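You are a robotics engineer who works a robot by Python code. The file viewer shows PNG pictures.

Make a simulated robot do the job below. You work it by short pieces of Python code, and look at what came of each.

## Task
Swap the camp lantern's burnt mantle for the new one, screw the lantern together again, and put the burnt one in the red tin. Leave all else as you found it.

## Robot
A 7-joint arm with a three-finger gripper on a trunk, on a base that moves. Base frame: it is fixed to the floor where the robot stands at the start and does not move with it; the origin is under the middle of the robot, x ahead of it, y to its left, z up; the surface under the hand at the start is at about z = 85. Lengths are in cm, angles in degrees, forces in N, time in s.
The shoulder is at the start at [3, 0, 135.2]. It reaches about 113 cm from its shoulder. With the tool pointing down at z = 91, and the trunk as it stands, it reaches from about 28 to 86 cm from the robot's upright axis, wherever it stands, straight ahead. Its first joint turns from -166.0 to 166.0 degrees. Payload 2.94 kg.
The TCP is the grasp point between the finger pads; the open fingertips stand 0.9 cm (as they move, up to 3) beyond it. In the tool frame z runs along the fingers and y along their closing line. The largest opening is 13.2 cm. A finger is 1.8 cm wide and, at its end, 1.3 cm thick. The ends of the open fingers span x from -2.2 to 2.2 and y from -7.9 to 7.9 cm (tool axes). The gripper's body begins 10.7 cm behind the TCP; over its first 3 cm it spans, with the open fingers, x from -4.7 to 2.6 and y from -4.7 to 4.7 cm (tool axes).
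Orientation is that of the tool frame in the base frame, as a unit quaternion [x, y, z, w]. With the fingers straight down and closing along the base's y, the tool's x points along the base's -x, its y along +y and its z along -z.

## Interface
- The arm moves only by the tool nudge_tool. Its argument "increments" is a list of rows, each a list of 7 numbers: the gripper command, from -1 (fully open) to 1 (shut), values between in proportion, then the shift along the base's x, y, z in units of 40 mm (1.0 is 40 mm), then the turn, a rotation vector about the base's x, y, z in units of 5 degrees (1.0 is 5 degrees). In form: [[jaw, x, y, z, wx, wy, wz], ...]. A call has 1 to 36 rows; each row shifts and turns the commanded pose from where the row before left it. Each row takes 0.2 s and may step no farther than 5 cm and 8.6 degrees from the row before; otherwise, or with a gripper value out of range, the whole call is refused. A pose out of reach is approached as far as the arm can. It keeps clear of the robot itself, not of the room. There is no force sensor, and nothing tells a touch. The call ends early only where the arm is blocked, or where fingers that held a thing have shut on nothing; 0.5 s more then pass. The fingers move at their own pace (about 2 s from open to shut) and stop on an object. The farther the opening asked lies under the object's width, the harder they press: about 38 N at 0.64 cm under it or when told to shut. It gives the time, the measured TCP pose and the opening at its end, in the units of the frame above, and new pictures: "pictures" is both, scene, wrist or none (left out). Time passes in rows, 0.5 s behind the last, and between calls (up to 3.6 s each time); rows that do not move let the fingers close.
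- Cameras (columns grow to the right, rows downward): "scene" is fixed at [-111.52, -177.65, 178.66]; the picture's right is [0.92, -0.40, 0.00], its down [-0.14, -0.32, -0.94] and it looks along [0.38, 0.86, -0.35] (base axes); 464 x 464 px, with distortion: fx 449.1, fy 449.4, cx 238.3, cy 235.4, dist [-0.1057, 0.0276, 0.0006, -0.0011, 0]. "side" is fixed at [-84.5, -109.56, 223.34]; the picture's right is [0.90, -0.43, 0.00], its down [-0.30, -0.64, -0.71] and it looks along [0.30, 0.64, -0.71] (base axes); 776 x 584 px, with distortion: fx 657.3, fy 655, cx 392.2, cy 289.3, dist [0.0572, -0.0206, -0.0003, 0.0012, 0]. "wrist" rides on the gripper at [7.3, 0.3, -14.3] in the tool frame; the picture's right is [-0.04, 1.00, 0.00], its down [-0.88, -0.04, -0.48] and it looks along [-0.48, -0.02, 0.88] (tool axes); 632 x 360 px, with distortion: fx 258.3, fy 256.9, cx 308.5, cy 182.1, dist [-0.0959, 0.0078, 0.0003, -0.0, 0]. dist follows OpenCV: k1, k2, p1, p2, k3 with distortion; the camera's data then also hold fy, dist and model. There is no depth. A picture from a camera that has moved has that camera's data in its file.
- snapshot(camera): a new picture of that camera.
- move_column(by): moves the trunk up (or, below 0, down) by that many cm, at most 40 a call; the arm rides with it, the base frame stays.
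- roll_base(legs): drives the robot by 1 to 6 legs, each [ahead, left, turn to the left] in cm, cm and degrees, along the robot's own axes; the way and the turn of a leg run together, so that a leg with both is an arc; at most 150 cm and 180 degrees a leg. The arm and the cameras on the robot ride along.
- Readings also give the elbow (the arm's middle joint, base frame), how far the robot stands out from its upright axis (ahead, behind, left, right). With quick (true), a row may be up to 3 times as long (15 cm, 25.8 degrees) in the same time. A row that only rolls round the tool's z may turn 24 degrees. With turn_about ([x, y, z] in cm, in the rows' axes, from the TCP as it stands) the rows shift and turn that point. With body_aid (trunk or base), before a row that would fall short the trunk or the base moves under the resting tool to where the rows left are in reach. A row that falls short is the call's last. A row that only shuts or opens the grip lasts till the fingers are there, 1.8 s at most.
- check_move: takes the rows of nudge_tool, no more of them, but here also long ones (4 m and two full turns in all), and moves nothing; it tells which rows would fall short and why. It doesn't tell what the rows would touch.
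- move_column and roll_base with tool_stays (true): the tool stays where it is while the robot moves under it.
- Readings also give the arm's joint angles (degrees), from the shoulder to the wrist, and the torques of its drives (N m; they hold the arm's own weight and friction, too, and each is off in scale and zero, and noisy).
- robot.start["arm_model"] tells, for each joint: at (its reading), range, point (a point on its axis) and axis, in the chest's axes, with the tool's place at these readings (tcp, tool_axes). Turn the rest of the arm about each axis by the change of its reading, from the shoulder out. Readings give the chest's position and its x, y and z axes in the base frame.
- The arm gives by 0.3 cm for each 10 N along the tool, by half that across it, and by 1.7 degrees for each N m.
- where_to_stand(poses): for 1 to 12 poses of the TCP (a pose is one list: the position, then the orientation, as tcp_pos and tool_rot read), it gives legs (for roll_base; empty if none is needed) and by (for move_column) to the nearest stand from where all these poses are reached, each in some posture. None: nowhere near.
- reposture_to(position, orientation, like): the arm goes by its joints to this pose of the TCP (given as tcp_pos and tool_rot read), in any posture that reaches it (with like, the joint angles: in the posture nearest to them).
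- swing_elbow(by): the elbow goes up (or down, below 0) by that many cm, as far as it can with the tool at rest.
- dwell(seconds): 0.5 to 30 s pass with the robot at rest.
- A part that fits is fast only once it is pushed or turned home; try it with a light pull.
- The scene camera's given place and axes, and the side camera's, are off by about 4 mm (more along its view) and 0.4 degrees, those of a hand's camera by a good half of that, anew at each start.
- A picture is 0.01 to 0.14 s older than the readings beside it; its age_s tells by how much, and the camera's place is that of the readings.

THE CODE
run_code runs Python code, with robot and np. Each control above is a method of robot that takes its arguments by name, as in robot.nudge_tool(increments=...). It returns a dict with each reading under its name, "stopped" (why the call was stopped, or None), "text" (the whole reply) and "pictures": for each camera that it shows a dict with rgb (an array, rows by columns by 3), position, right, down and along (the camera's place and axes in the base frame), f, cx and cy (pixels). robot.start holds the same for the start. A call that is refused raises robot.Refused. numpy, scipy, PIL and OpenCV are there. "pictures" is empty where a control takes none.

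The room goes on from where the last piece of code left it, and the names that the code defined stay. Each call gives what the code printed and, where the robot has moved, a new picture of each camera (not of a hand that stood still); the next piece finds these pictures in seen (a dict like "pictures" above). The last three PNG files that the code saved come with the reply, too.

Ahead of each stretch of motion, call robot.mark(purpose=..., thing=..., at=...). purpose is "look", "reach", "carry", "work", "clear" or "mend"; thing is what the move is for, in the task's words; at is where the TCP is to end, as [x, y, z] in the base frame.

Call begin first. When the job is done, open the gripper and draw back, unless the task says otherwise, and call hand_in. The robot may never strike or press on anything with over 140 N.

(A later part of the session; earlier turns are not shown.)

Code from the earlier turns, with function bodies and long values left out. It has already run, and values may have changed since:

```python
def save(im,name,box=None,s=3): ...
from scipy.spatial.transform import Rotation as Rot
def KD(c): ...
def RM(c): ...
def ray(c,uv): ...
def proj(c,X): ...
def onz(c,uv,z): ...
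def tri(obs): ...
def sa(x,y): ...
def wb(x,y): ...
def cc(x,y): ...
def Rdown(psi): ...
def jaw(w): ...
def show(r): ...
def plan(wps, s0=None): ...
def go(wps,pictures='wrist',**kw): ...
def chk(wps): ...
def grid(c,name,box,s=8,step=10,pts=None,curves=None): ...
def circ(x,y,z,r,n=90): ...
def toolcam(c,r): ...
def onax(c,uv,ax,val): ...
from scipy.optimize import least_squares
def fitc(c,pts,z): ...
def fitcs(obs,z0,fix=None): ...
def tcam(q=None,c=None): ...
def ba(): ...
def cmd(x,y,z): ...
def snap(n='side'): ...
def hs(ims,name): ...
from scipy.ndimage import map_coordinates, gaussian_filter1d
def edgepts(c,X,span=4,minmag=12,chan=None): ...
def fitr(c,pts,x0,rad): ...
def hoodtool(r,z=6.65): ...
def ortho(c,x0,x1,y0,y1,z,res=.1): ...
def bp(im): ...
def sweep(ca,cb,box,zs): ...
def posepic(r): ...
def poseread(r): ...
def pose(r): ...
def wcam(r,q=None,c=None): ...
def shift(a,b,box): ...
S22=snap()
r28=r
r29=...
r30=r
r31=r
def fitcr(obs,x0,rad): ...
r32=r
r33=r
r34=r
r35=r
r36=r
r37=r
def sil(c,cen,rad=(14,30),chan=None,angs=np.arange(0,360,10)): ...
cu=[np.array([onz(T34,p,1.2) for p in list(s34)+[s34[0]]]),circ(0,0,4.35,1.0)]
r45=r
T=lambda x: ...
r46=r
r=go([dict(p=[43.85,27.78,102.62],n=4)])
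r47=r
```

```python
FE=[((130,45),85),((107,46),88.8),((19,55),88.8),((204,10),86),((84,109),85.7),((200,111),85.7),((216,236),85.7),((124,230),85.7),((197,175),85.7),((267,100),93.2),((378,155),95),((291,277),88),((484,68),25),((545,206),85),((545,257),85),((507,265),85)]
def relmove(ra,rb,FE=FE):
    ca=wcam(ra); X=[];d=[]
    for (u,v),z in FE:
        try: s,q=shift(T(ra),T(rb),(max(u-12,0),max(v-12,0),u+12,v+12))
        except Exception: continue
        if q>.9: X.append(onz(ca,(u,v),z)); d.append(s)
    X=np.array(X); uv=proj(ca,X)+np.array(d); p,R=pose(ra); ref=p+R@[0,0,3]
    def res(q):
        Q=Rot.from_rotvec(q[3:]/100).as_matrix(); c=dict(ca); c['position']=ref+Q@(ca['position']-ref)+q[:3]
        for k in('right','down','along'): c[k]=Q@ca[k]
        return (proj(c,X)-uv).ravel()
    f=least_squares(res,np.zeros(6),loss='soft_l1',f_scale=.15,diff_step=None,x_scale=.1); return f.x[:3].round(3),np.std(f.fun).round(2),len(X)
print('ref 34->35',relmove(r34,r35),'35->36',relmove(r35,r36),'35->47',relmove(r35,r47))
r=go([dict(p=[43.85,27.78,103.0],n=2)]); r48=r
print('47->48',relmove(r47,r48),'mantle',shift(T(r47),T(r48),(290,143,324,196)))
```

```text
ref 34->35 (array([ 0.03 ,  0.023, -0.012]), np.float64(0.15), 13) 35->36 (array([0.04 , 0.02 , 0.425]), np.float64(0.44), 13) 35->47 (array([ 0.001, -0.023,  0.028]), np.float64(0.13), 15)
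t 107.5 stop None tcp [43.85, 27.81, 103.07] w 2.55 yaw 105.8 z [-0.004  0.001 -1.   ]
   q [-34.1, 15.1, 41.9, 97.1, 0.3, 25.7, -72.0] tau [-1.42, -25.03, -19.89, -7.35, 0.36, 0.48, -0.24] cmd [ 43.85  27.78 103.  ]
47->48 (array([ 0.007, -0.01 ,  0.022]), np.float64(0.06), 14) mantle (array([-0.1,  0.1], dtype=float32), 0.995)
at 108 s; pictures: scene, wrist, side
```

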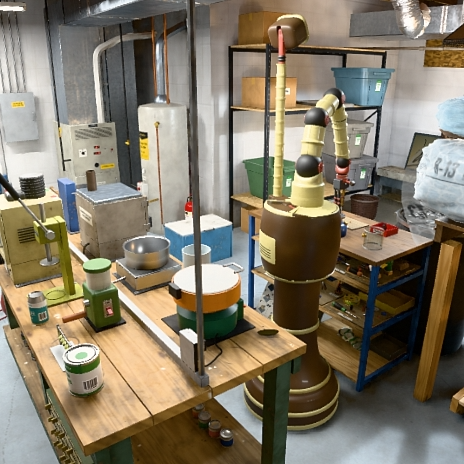

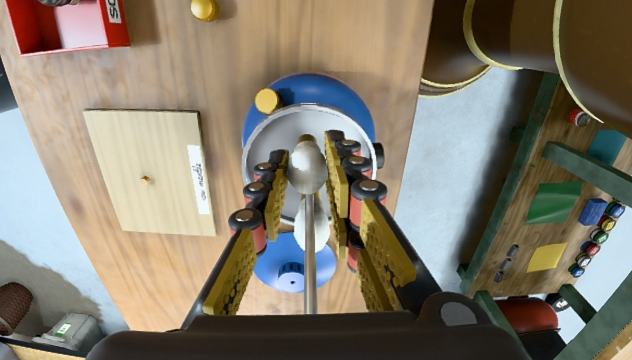

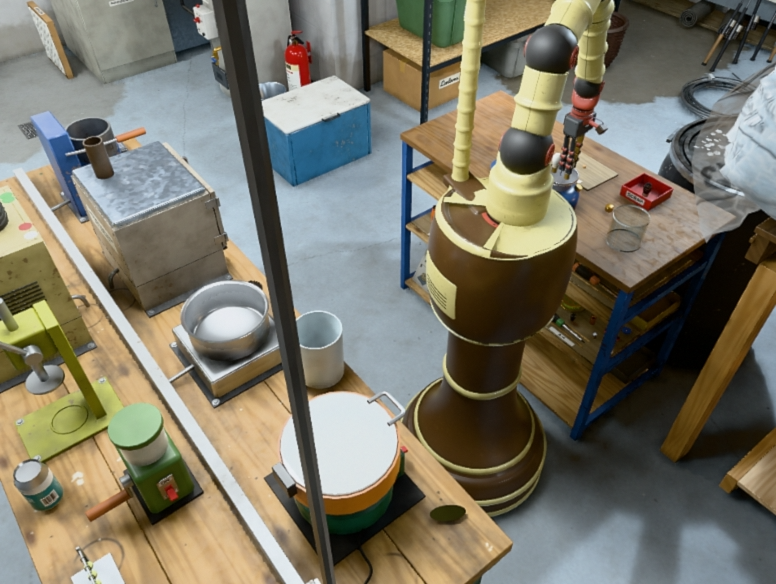

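```python
FE2=[f for f in FE if f[0][0]<400]
r=go([dict(p=[43.85,27.78,103.1])]); r49=r
print('35->36',relmove(r35,r36,FE2),'47->48',relmove(r47,r48,FE2))
print('47->49',relmove(r47,r49,FE2),'mantle',shift(T(r47),T(r49),(290,143,324,196)))
for x in (r48,r49,r36): print('burner',shift(T(r47),T(x),(292,127,322,139)),'fill',shift(T(r47),T(x),(250,84,290,117)),'tin',shift(T(r47),T(x),(100,10,150,60)))
```

```text
t 107.9 stop None tcp [43.75, 27.75, 103.21] w 2.55 yaw 105.8 z [-0.004  0.001 -1.   ]
   q [-34.2, 15.0, 41.8, 97.1, 0.3, 25.8, -71.9] tau [-1.64, -24.39, -20.3, -7.38, 0.15, 0.47, -0.15] cmd [ 43.85  27.78 103.1 ]
35->36 (array([0.041, 0.061, 0.491]), np.float64(0.42), 10) 47->48 (array([ 0.012, -0.008,  0.033]), np.float64(0.05), 11)
47->49 (array([-0.007, -0.029,  0.097]), np.float64(0.18), 11) mantle (array([-0.  ,  0.11], dtype=float32), 0.992)
burner (array([0.17, 0.42], dtype=float32), 0.969) fill (array([0.02, 0.07], dtype=float32), 0.998) tin (array([0.03, 0.11], dtype=float32), 0.999)
burner (array([ 0.06, -0.15], dtype=float32), 0.99) fill (array([ 0.05, -0.06], dtype=float32), 0.998) tin (array([0.64, 0.12], dtype=float32), 0.997)
burner (array([ 0.78, -2.31], dtype=float32), 0.94) fill (array([ 1.21, -2.03], dtype=float32), 0.989) tin (array([ 3.58, -0.82], dtype=float32), 0.996)
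at 108 s; pictures: scene, wrist, side
```

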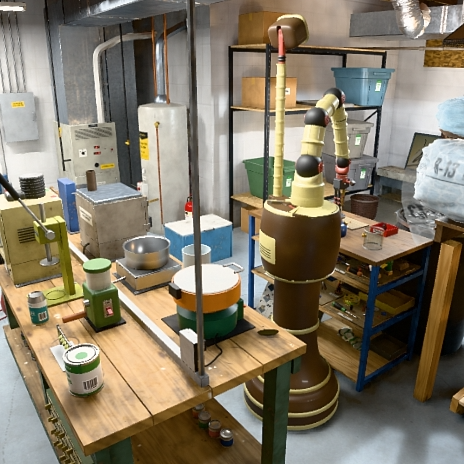

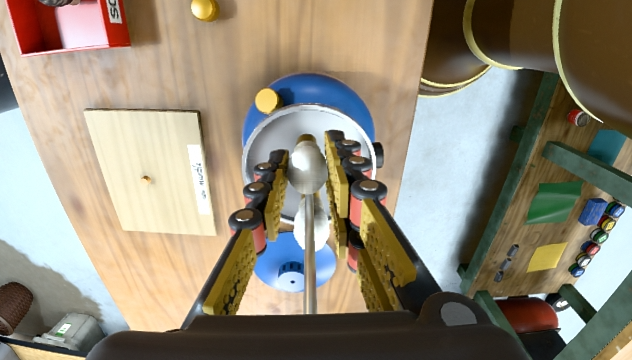

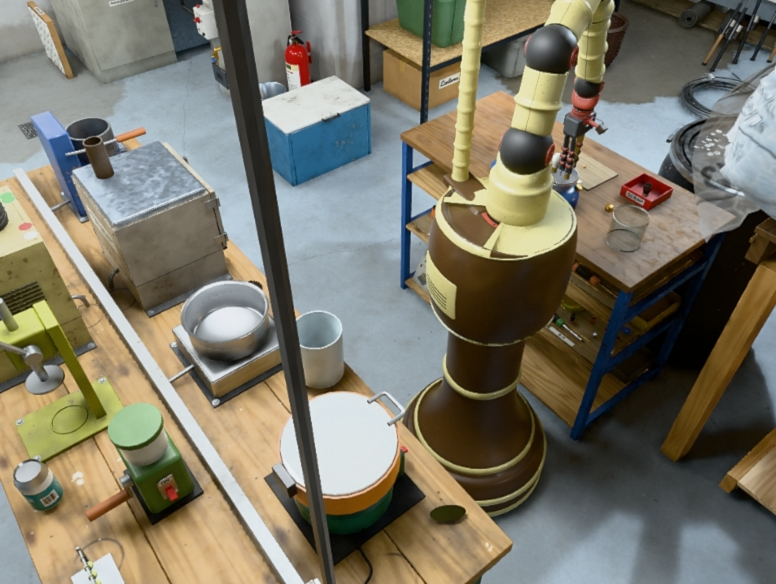

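```python
robot.mark(purpose='work',thing="new mantle",at=[43.75,27.8,102.9])
r=go([dict(p=[43.85,27.78,105.2],n=3)]); r50=r
print('mantle',shift(T(r47),T(r50),(290,143,324,196)))
r=go([dict(p=[43.85,27.78,103.5],n=4),dict(p=[43.85,27.78,103.1],n=2)]); r51=r
print('mantle',shift(T(r47),T(r),(290,143,324,196)),relmove(r47,r,FE2),'tin',shift(T(r47),T(r),(100,10,150,60)))
if abs(r['tcp_pos'][2]-103.15)<.3:
    r=go([dict(p=[43.85,27.78,102.55],n=3)]); r52=r
    print('mantle',shift(T(r47),T(r),(290,143,324,196)),relmove(r47,r,FE2),'tin',shift(T(r47),T(r),(100,10,150,60)))
hs([grid(T(x),None,(275,110,340,200),8,curves=cu) for x in (r35,r)],'a.png')
```

```text
t 108.9 stop None tcp [43.75, 27.77, 105.38] w 2.55 yaw 105.8 z [-0.006 -0.001 -1.   ]
   q [-34.1, 13.1, 40.7, 98.0, 0.4, 28.1, -72.1] tau [-0.27, -23.61, -21.7, -8.6, 0.18, 0.1, -0.18] cmd [ 43.85  27.78 105.2 ]
mantle (array([0.07, 0.04], dtype=float32), 0.977)
t 110.4 stop None tcp [43.75, 27.71, 103.2] w 2.55 yaw 105.8 z [-0.004  0.001 -1.   ]
   q [-34.0, 15.0, 41.8, 97.1, 0.5, 25.9, -72.4] tau [-0.69, -24.92, -20.5, -8.41, 0.11, 0.09, -0.23] cmd [ 43.85  27.78 103.1 ]
mantle (array([0.12, 0.05], dtype=float32), 0.994) (array([ 0.015, -0.043,  0.281]), np.float64(0.12), 12) tin (array([1.79, 0.26], dtype=float32), 0.991)
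t 111.1 stop None tcp [43.72, 27.71, 102.97] w 2.55 yaw 105.8 z [-0.004  0.001 -1.   ]
   q [-34.1, 15.3, 41.9, 96.9, 0.4, 25.6, -72.2] tau [-0.68, -22.35, -18.03, -7.03, 0.04, 0.1, -0.14] cmd [ 43.85  27.78 102.55]
mantle (array([-0.06,  0.16], dtype=float32), 0.993) (array([ 0.003, -0.031,  0.022]), np.float64(0.12), 11) tin (array([-0.13,  0.31], dtype=float32), 0.986)
at 111 s; pictures: scene, wrist, side, a.png
```

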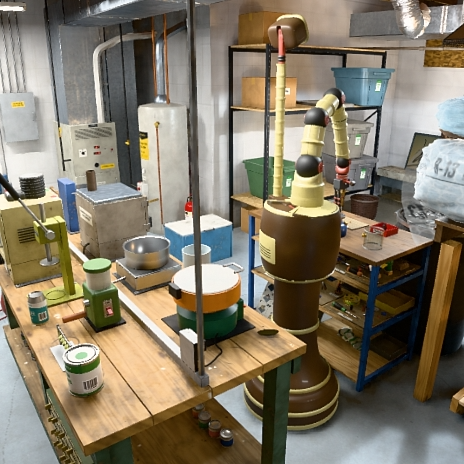

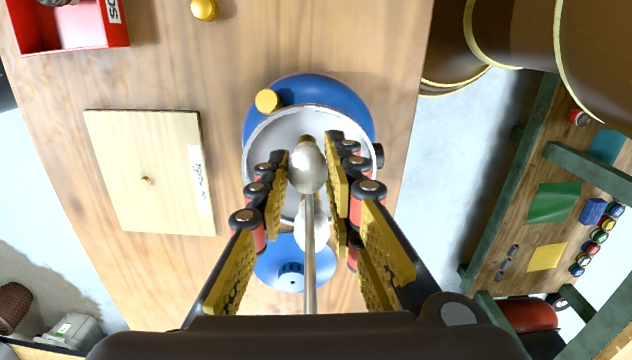

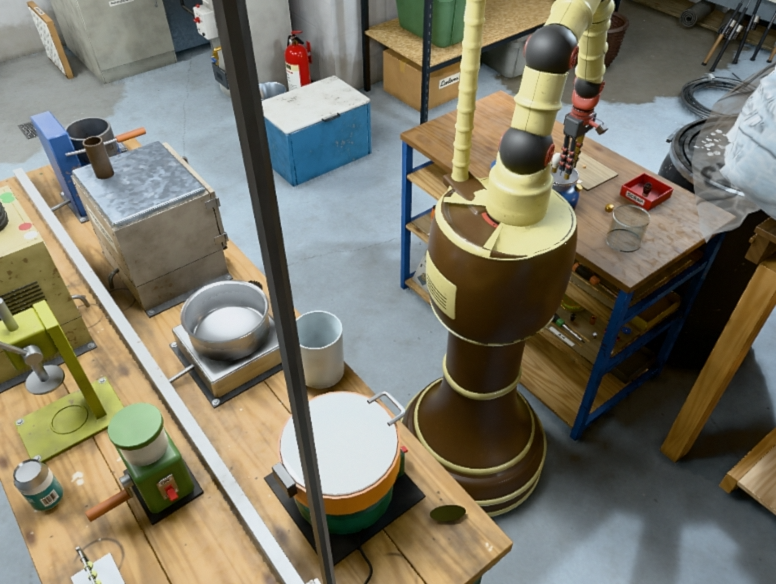

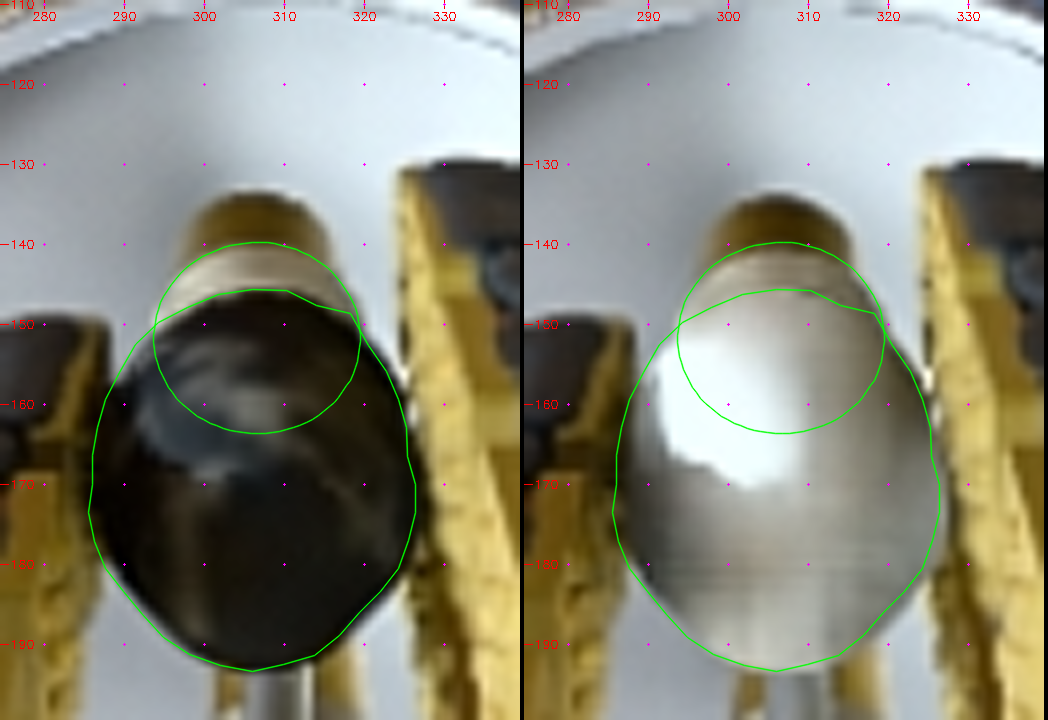

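```python
r=go([dict(p=[43.85,27.78,102.96],n=2)]); r53=r
m=relmove(r52,r,FE2); print(m,'tin',shift(T(r52),T(r),(100,10,150,60)))
if abs(m[0][2])<.05:
    robot.mark(purpose='clear',thing="new mantle",at=[43.85,27.8,108.5])
    r=go([dict(w=4.0)]); r54=r
    r=go([dict(p=[43.8,27.8,108.5],w=4.8,n=3)]); r55=r
    hs([grid(T(x),None,(275,110,340,200),6,curves=cu) for x in (r34,r54)]+[grid(T(x),None,(275,100,340,215),5) for x in (r33,r55)],'a.png')
    S55=snap()
    hs([grid(S22,None,(545,130,600,195),10),grid(S55,None,(545,130,600,195),10)],'b.png')
```

```text
t 111.8 stop None tcp [43.71, 27.74, 103.0] w 2.55 yaw 105.8 z [-0.006 -0.001 -1.   ]
   q [-34.1, 15.2, 41.8, 96.9, 0.3, 25.8, -72.0] tau [-1.43, -24.58, -20.08, -7.98, 0.17, 0.24, -0.21] cmd [ 43.85  27.78 102.96]
(array([ 0.031,  0.041, -0.01 ]), np.float64(0.11), 10) tin (array([ 0.06, -0.29], dtype=float32), 0.996)
t 113.0 stop None tcp [43.69, 27.72, 103.05] w 4.05 yaw 105.8 z [-0.004 -0.002 -1.   ]
   q [-34.1, 15.2, 41.8, 96.9, 0.3, 26.0, -72.0] tau [-0.57, -24.49, -20.09, -8.37, -0.01, 0.08, -0.19] cmd [ 43.85  27.78 102.96]
t 114.1 stop None tcp [43.64, 27.87, 108.71] w 4.84 yaw 105.9 z [ 0.    -0.003 -1.   ]
   q [-34.3, 10.0, 39.1, 99.3, 0.1, 31.4, -71.7] tau [-0.38, -24.27, -20.72, -8.63, 0.32, 0.17, -0.2] cmd [ 43.8  27.8 108.5]
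at 114 s; pictures: scene, wrist, side, a.png, b.png
```

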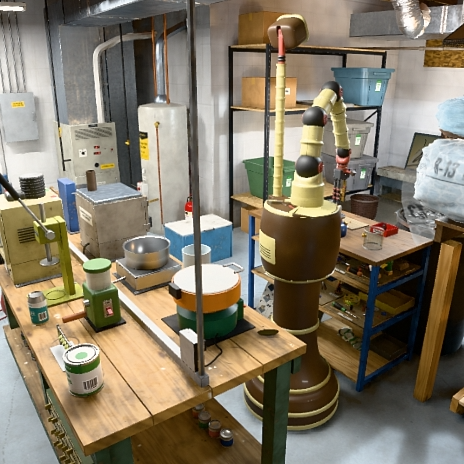

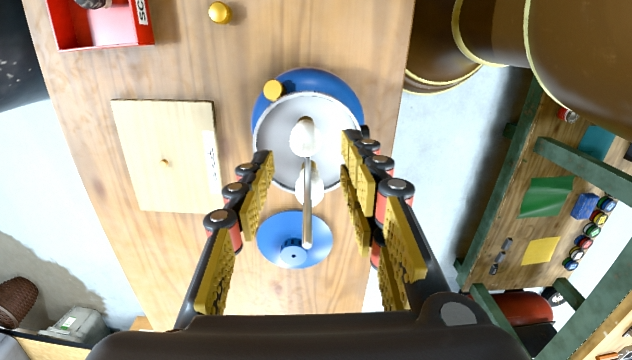

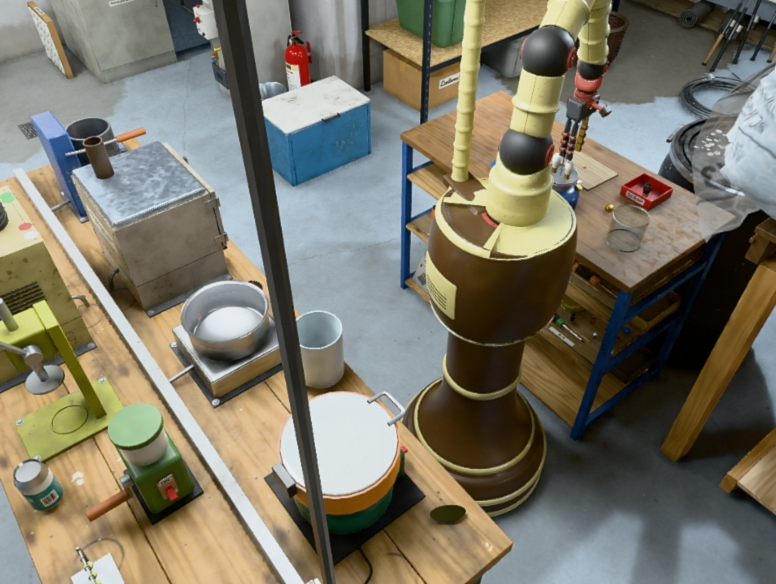

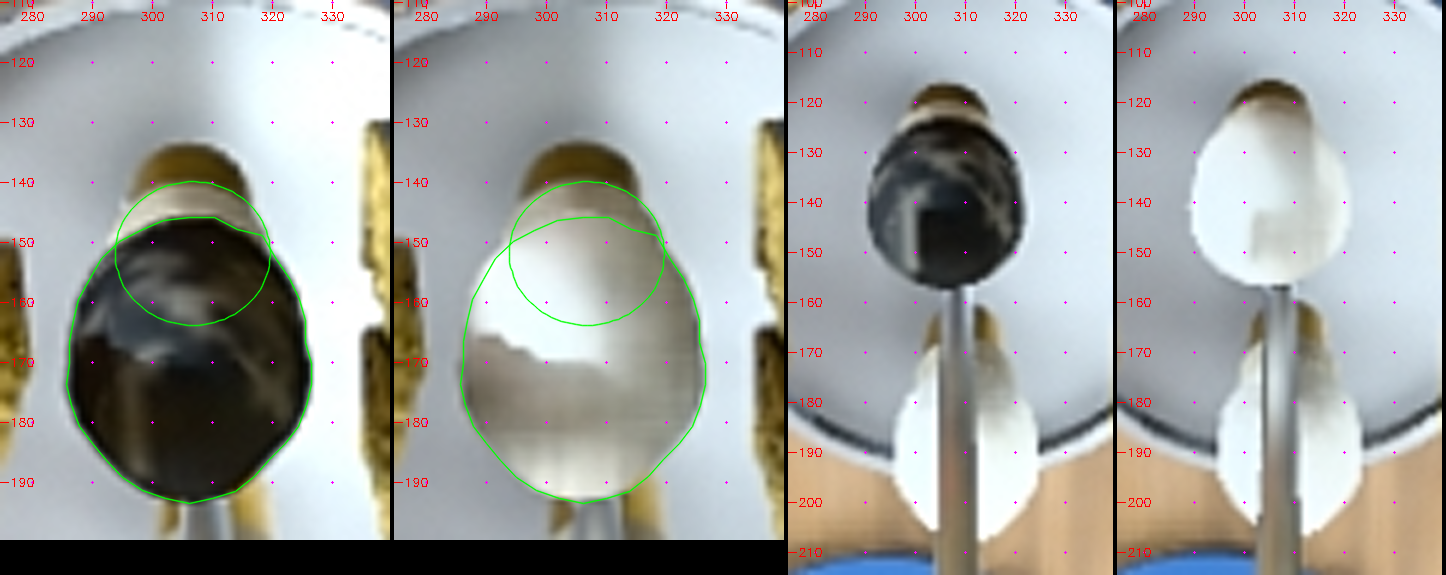

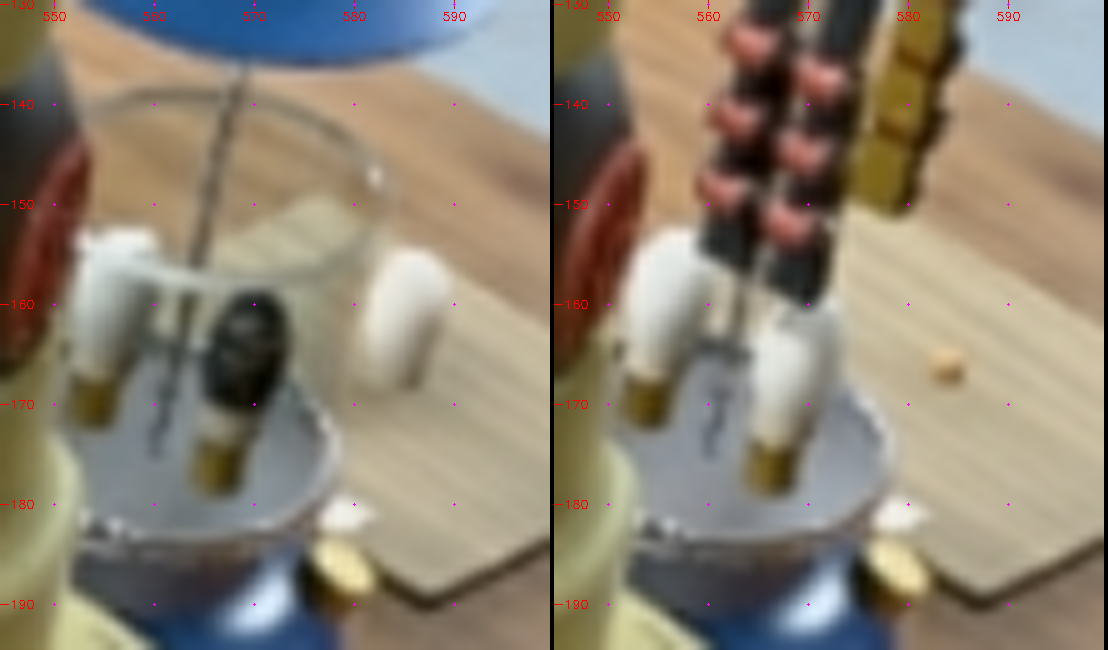

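```python
robot.mark(purpose='reach',thing="lantern's glass",at=[51,4,93.1])
r=go([dict(p=[45.2,23,109],n=2),dict(p=[50.5,5.5,102.5],R=Rdown(20),w=13.2),dict(p=[51.1,4,98],R=Rdown(12),n=2)]); r56=r
def ridge(c,X,span=4,sign=1):
    uv=proj(c,X); t=np.gradient(uv,axis=0); n=np.c_[t[:,1],-t[:,0]]; n/=np.linalg.norm(n,axis=1)[:,None]
    im=c['rgb'].astype(float); im=im[...,2]-.6*im[...,0]; out=[]; s=np.arange(-span,span+.01,.1)
    for p,d in zip(uv,n):
        q=p+s[:,None]*d; v=gaussian_filter1d(map_coordinates(im,[q[:,1],q[:,0]],order=1),10,mode='nearest'); i=v.argmax()
        if 3<i<len(s)-4 and v[i]-max(v[0],v[-1])>8: out.append(tuple(q[i]))
    return out
def glasstool(r,z,xy=(0,0),span=6):
    c=T(r); g=fitr(c,ridge(c,circ(*xy,z,5.38,120),span),[*xy,z],5.38); return fitr(c,ridge(c,circ(*g[0],5.38,120),4),g[0],5.38)
for x in (r28,r29,r30,r31,r32): print(glasstool(x,-1.9))
g=glasstool(r56,3.1); p,R=pose(r56); print(g,p+R@g[0],p)
grid(T(r56),'a.png',(200,50,420,240),5,curves=[circ(*g[0],5.38)])
S56=snap()
hs([grid(S22,None,(545,130,600,195),10),grid(S56,None,(545,130,600,195),10)],'b.png')
```

```text
t 117.8 stop None tcp [50.94, 4.01, 98.22] w 13.16 yaw 11.9 z [-0.002 -0.002 -1.   ]
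   q [-4.8, 19.3, 44.6, 95.5, -0.2, 20.5, -7.0] tau [-0.21, -24.79, -20.55, -7.78, 0.07, 0.06, -0.26] cmd [51.1  4.  98. ]
(array([ 1.000e-03,  2.600e-02, -1.839e+00]), np.float64(0.006), 84)
(array([ 0.004,  0.026, -1.846]), np.float64(0.007), 90)
(array([ 0.007,  0.019, -1.825]), np.float64(0.008), 94)
(array([ 0.044,  0.035, -2.363]), np.float64(0.007), 84)
(array([-0.098,  0.045, -2.522]), np.float64(0.006), 82)
(array([-0.089, -0.055,  2.86 ]), np.float64(0.006), 87) [51.15575104  3.98886607 95.33656585] [51.06250565  4.0310707  98.19664803]
at 118 s; pictures: scene, wrist, side, a.png, b.png
```

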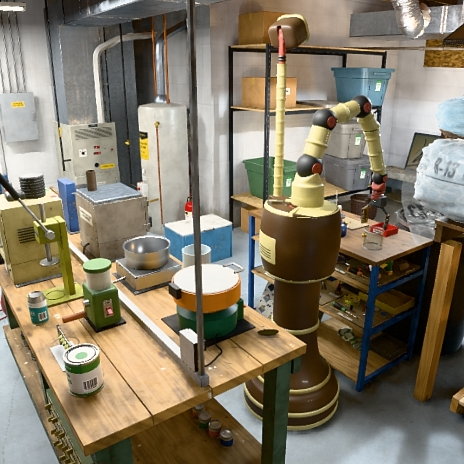

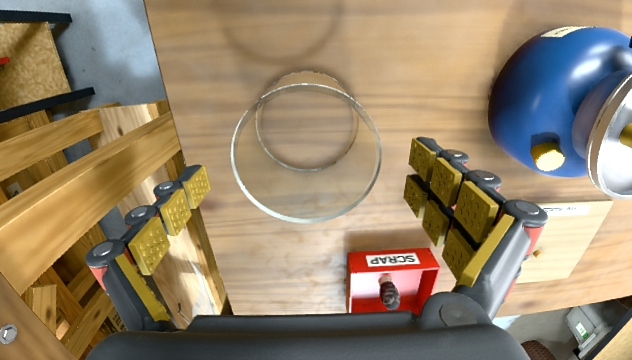

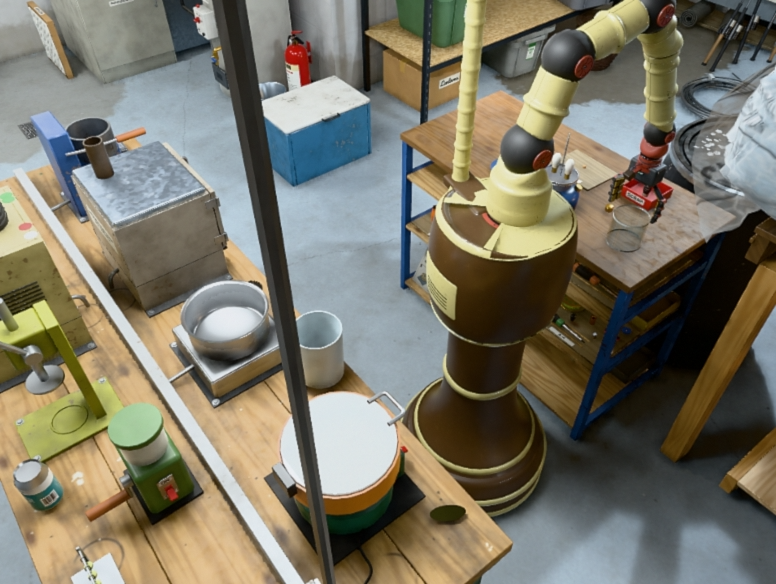

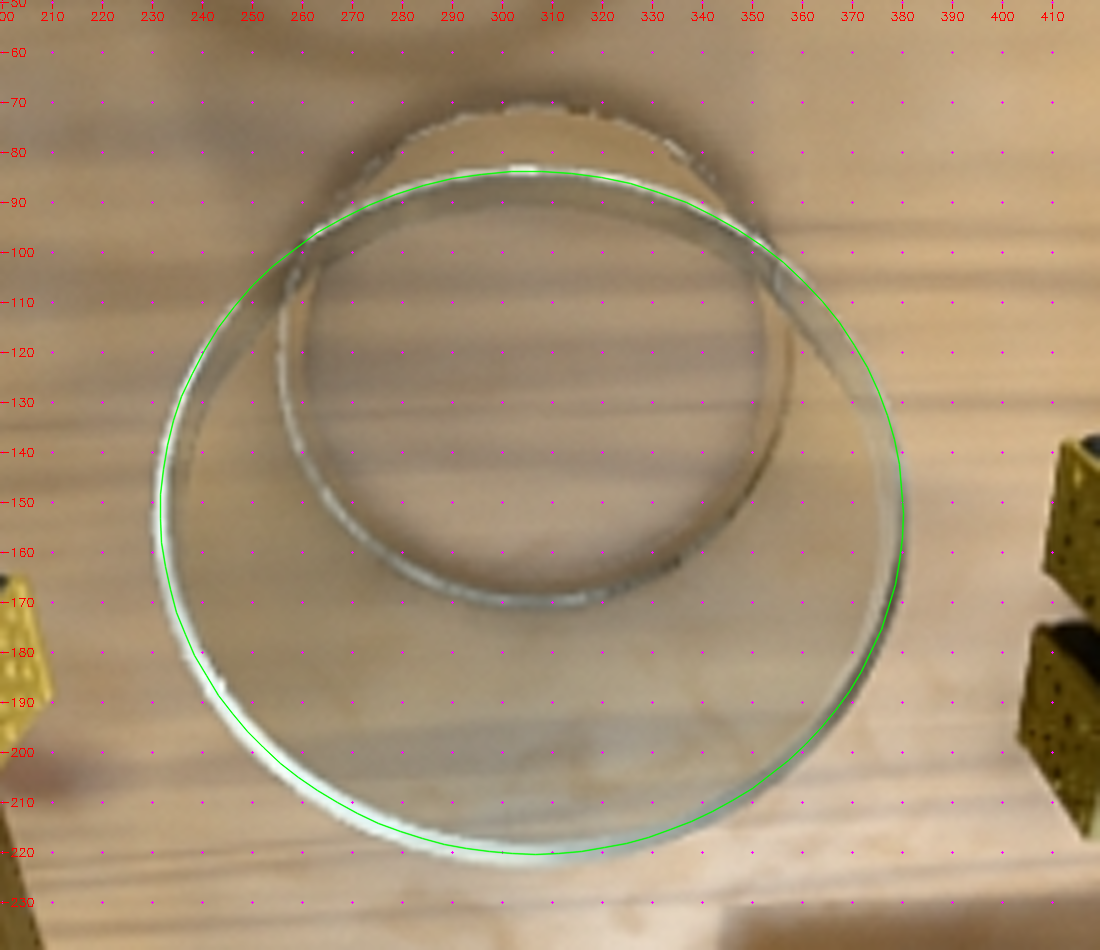

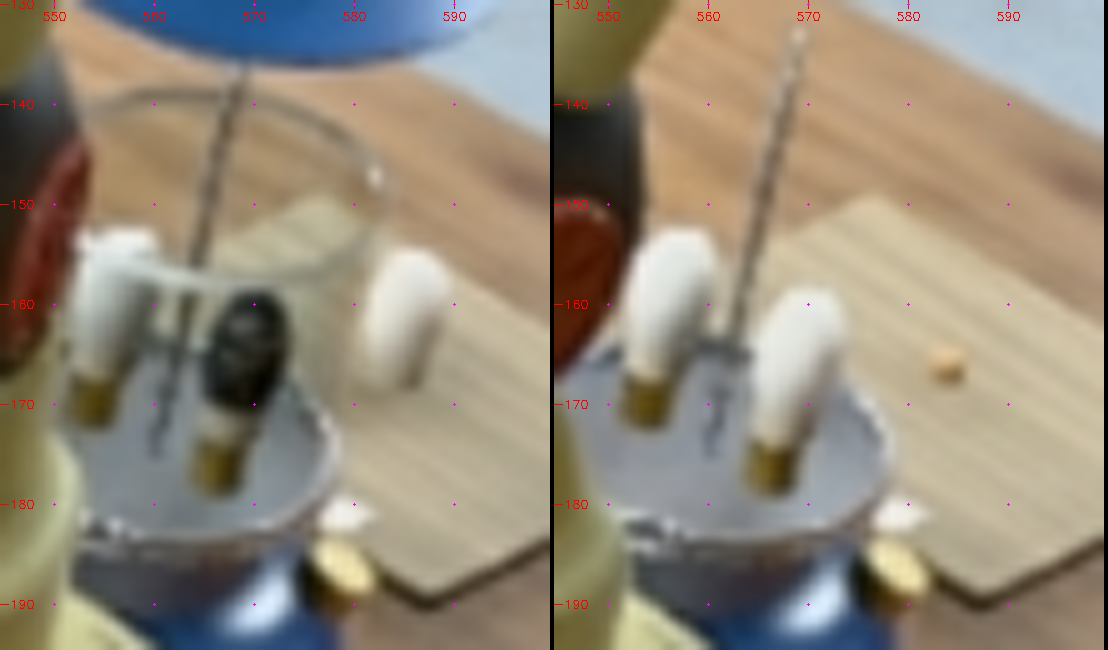

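```python
r=go([dict(p=[51.18,3.97,93.33],w=12.6,n=4),dict(w=10.52,n=2)]); r57=r
print(glasstool(r,-1.85))
robot.mark(purpose='carry',thing="lantern's glass",at=[43.1,30.15,104.9])
if r['gripper_width']>10.65:
    r=go([dict(p=[51.18,3.97,97],n=2),dict(p=[51,4,110]),dict(p=[50.5,5.5,116]),dict(p=[48.5,12,123]),dict(p=[44,27,124.3]),dict(p=[43.15,30.1,123],n=2),dict(p=[43.15,30.1,114],v=3)]); r58=r
    g=glasstool(r,-1.85); p,R=pose(r); print(g,p+R@g[0],p)
    grid(wcam(r),'a.png',(200,40,420,270),5,curves=[circ(43.1,30.17,97.1,6.0)],pts=[[43.1,30.17,112.05]])
```

```text
t 120.5 stop None tcp [51.12, 3.93, 93.5] w 10.79 yaw 11.8 z [ 0.    -0.002 -1.   ]
   q [-4.6, 24.6, 46.4, 92.3, -0.3, 16.5, -7.0] tau [0.28, -26.61, -19.59, -6.03, 0.26, 0.07, -0.25] cmd [51.18  3.97 93.33]
(array([ 0.023,  0.018, -1.783]), np.float64(0.006), 83)
t 125.2 stop None tcp [42.94, 30.28, 114.03] w 10.79 yaw 11.8 z [ 0.    -0.002 -1.   ]
   q [-37.1, 6.5, 35.6, 99.9, -0.2, 37.7, 25.3] tau [-0.6, -24.62, -21.59, -10.95, 0.12, -0.13, -0.38] cmd [ 43.15  30.1  114.  ]
(array([ 0.014,  0.024, -1.787]), np.float64(0.008), 97) [ 42.91599384  30.37021809 115.81276908] [ 42.93360433  30.34868328 114.0257696 ]
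at 125 s; pictures: scene, wrist, side, a.png
```

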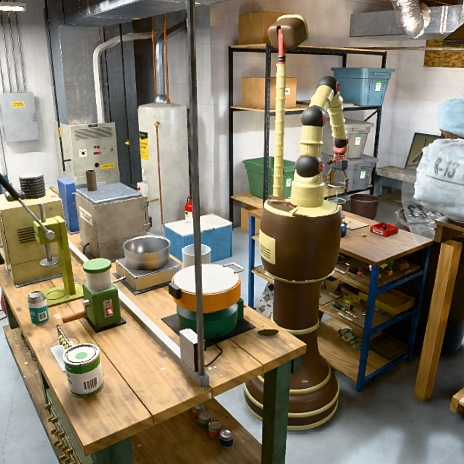

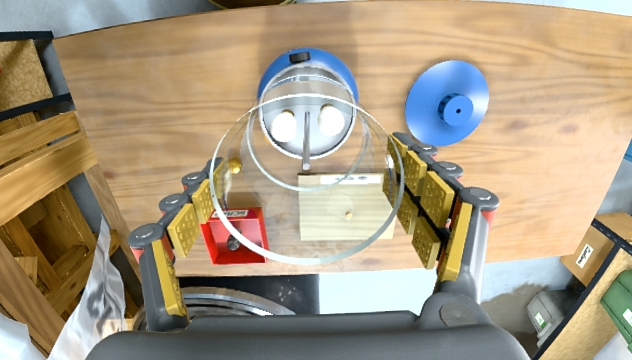

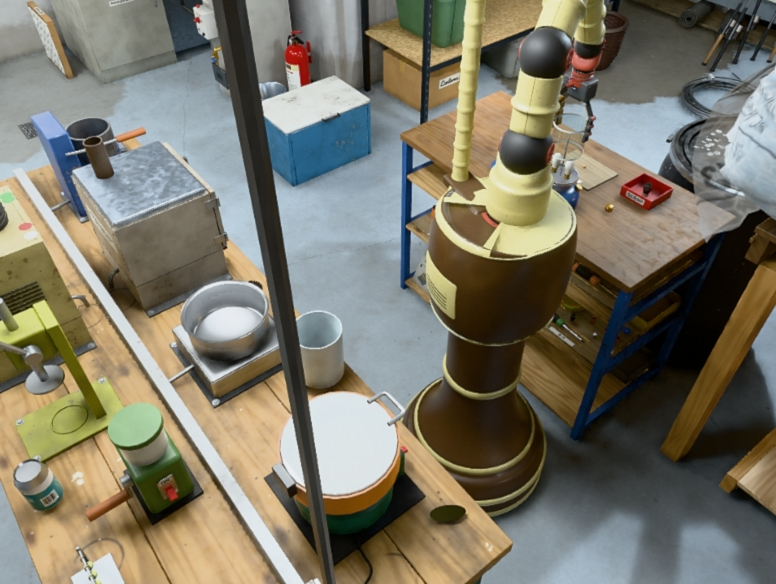

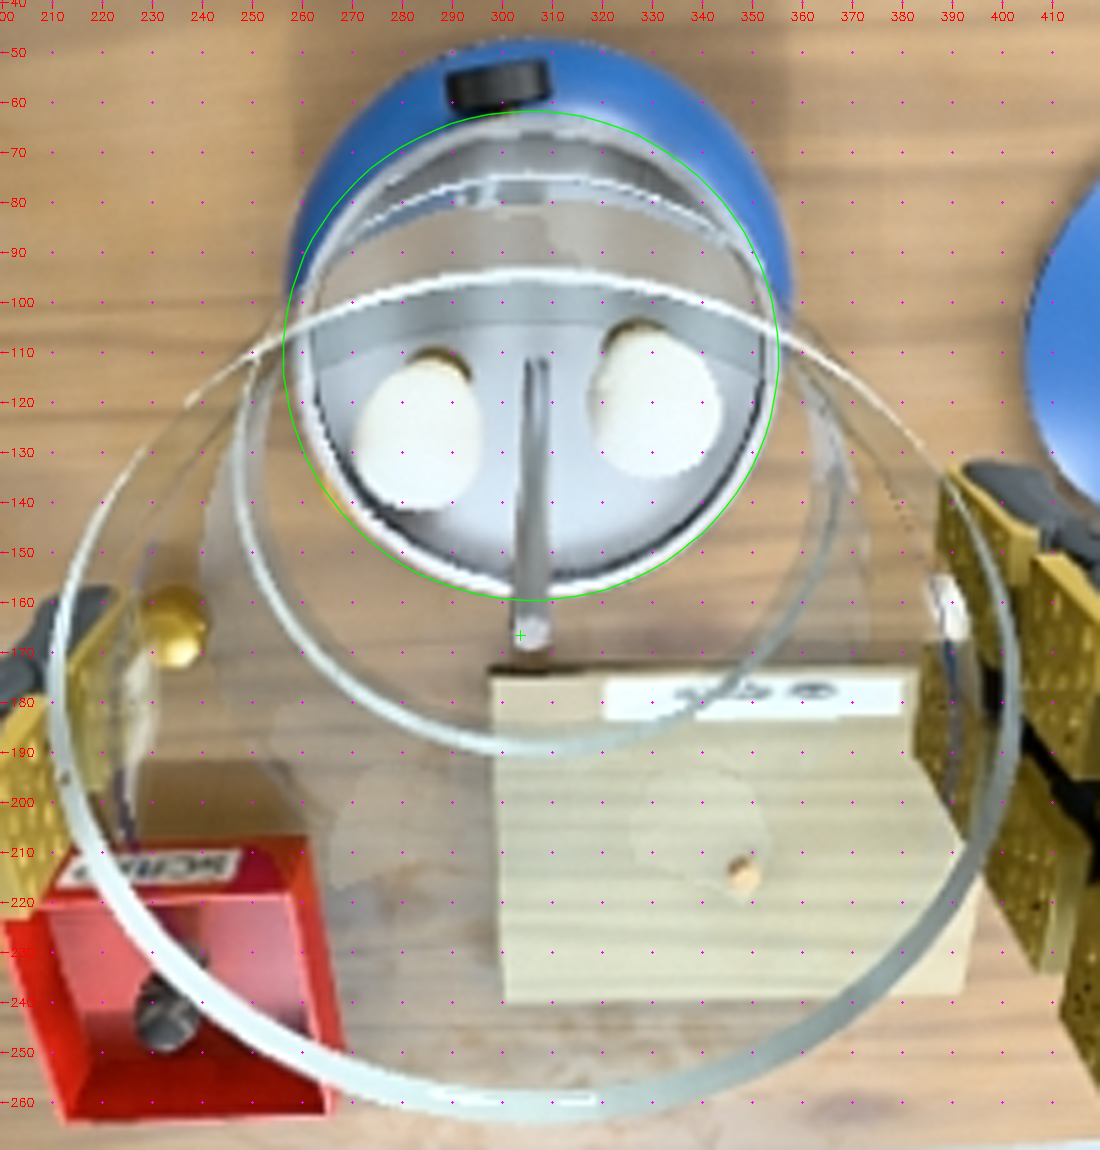

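```python
r=go([dict(p=[43.2,30.12,106.6],n=5)]); r59=r
p,R=pose(r); print(p)
hs([grid(T(x),None,(235,55,380,280),4,curves=[np.array([[0,0,zz] for zz in (-8,10)])],pts=[[0,0,pose(x)[0][2]-112.05],[0,0,pose(x)[0][2]-96.6]]) for x in (r28,r59)],'a.png')
```

```text
t 126.6 stop None tcp [43.12, 30.08, 106.75] w 10.79 yaw 11.8 z [ 0.    -0.002 -1.   ]
   q [-36.9, 12.6, 39.4, 97.8, -0.1, 29.9, 25.1] tau [-1.11, -25.52, -21.43, -8.38, 0.1, -0.11, -0.23] cmd [ 43.2   30.12 106.6 ]
[ 43.09428435  30.11141987 106.77549693]
at 127 s; pictures: scene, wrist, side, a.png
```

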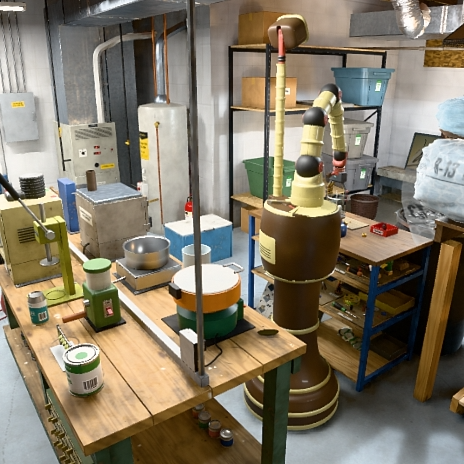

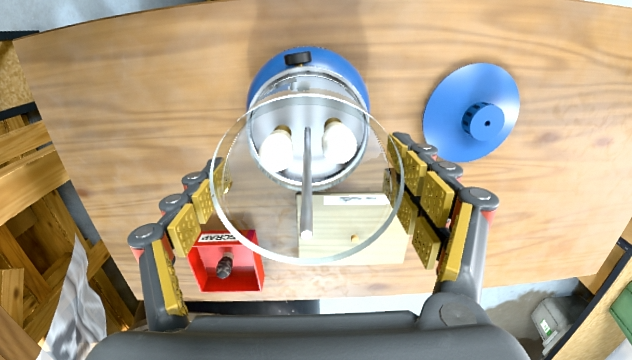

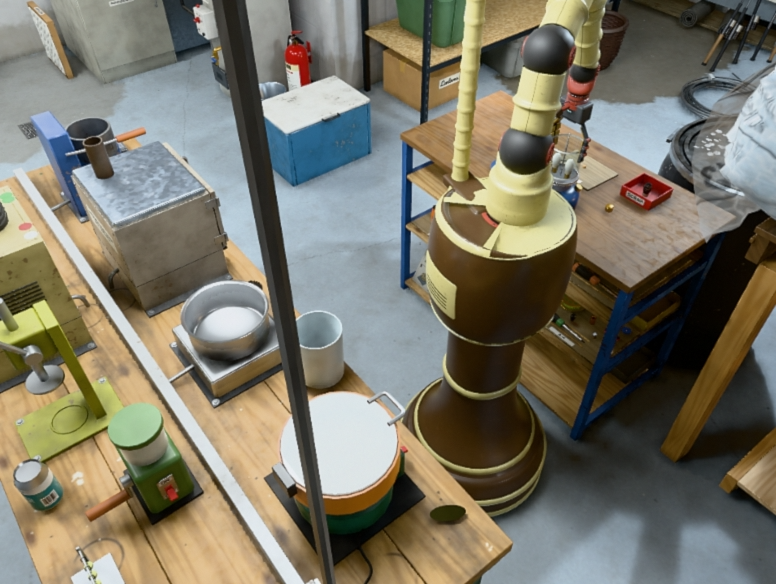

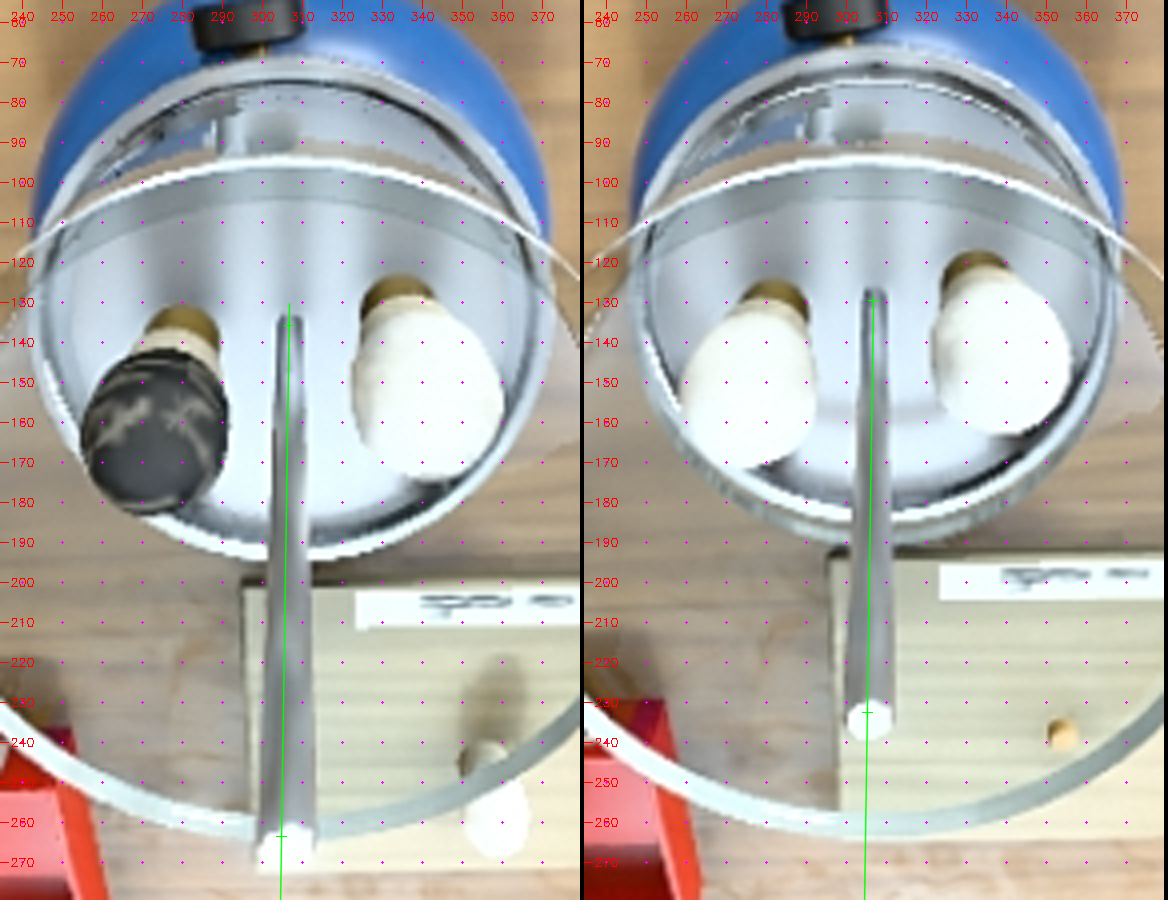

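```python
r=go([dict(p=[43.16,30.12,105.7],n=2),dict(p=[43.15,30.12,104.75],n=4)]); r60=r
print(pose(r)[0],pose(r28)[0],glasstool(r,-1.85))
print('knob',shift(T(r28),T(r60),(275,45,320,72)),'rodtop',shift(T(r28),T(r60),(292,255,320,280)),'hood',shift(T(r28),T(r60),(460,95,530,160)),'tin',shift(T(r28),T(r60),(172,235,210,305)))
hs([grid(T(x),None,(200,45,415,280),3) for x in (r28,r60)],'a.png')
```

```text
t 128.0 stop None tcp [43.07, 30.14, 104.94] w 10.79 yaw 11.9 z [ 0.002 -0.002 -1.   ]
   q [-37.0, 14.3, 40.3, 97.0, -0.3, 28.1, 25.4] tau [-1.09, -23.98, -18.96, -7.64, 0.36, 0.03, -0.46] cmd [ 43.15  30.12 104.75]
[ 43.08584788  30.16019792 104.99416114] [ 43.02283779  30.20151181 104.90604152] (array([ 0.006,  0.024, -1.787]), np.float64(0.009), 83)
knob (array([ 0.3 , -0.26], dtype=float32), 0.97) rodtop (array([-0.27, -0.84], dtype=float32), 0.921) hood (array([ 0.57, -0.36], dtype=float32), 0.985) tin (array([ 0.38, -0.53], dtype=float32), 0.955)
at 128 s; pictures: scene, wrist, side, a.png
```

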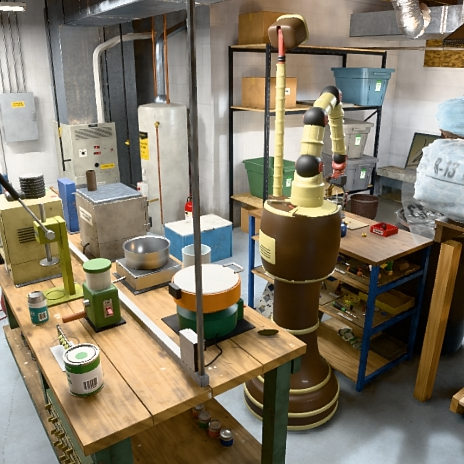

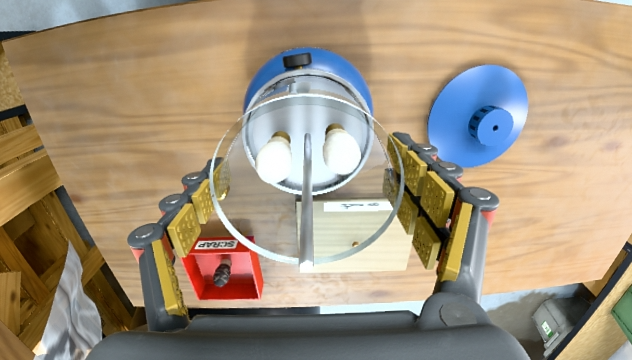

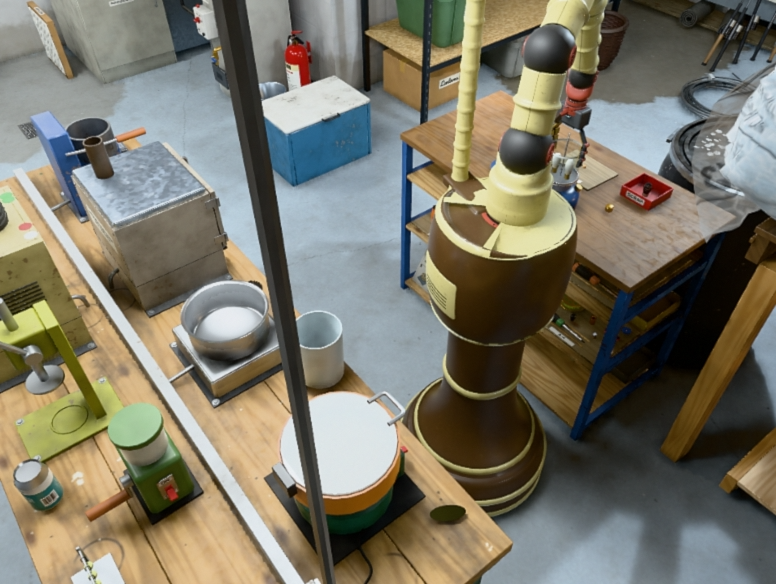

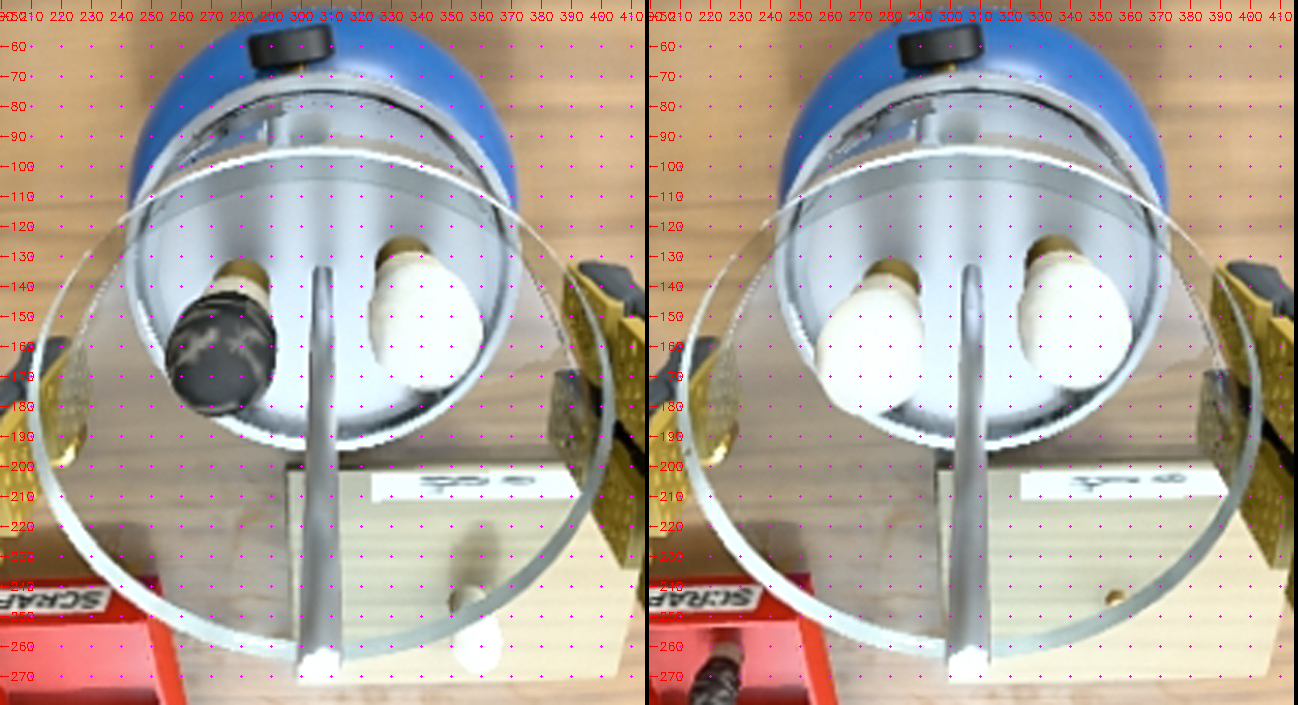

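```python
robot.mark(purpose='clear',thing="lantern's glass",at=[43.15,30.12,115])
r=go([dict(w=13.0)]); r61=r; print(glasstool(r,-1.85))
robot.mark(purpose='reach',thing="lantern's hood",at=[40.1,53.2,90.6])
r=go([dict(p=[43.15,30.12,114.5],n=4),dict(p=[42.8,33,116.3]),dict(p=[41,47,116]),dict(p=[40.4,52,110],w=11),dict(p=[40.2,53.15,94.5],w=6.6)]); r62=r
h=hoodtool(r,8.8); p,R=pose(r); print(h,p+R@h[0],p)
```

```text
t 129.0 stop None tcp [42.99, 30.05, 104.88] w 12.99 yaw 11.9 z [ 0.    -0.004 -1.   ]
   q [-37.0, 14.5, 40.4, 96.9, -0.3, 28.0, 25.4] tau [-0.99, -24.32, -20.88, -8.51, 0.15, -0.09, -0.04] cmd [ 43.15  30.12 104.75]
(array([ 0.01 ,  0.069, -2.   ]), np.float64(0.007), 87)
t 133.2 stop None tcp [40.17, 52.93, 94.61] w 6.6 yaw 11.8 z [ 0.  0. -1.]
   q [-54.9, 41.2, 33.8, 71.1, 0.1, 33.5, 43.1] tau [-1.0, -33.59, -22.9, -9.0, 0.24, -0.17, -0.17] cmd [40.2  53.15 94.5 ]
(array([0.   , 0.216, 8.773]), np.float64(0.012), 175) [40.11723572 53.15554462 85.83458627] [40.17764454 52.93876738 94.60735911]
at 133 s; pictures: scene, wrist, side
```

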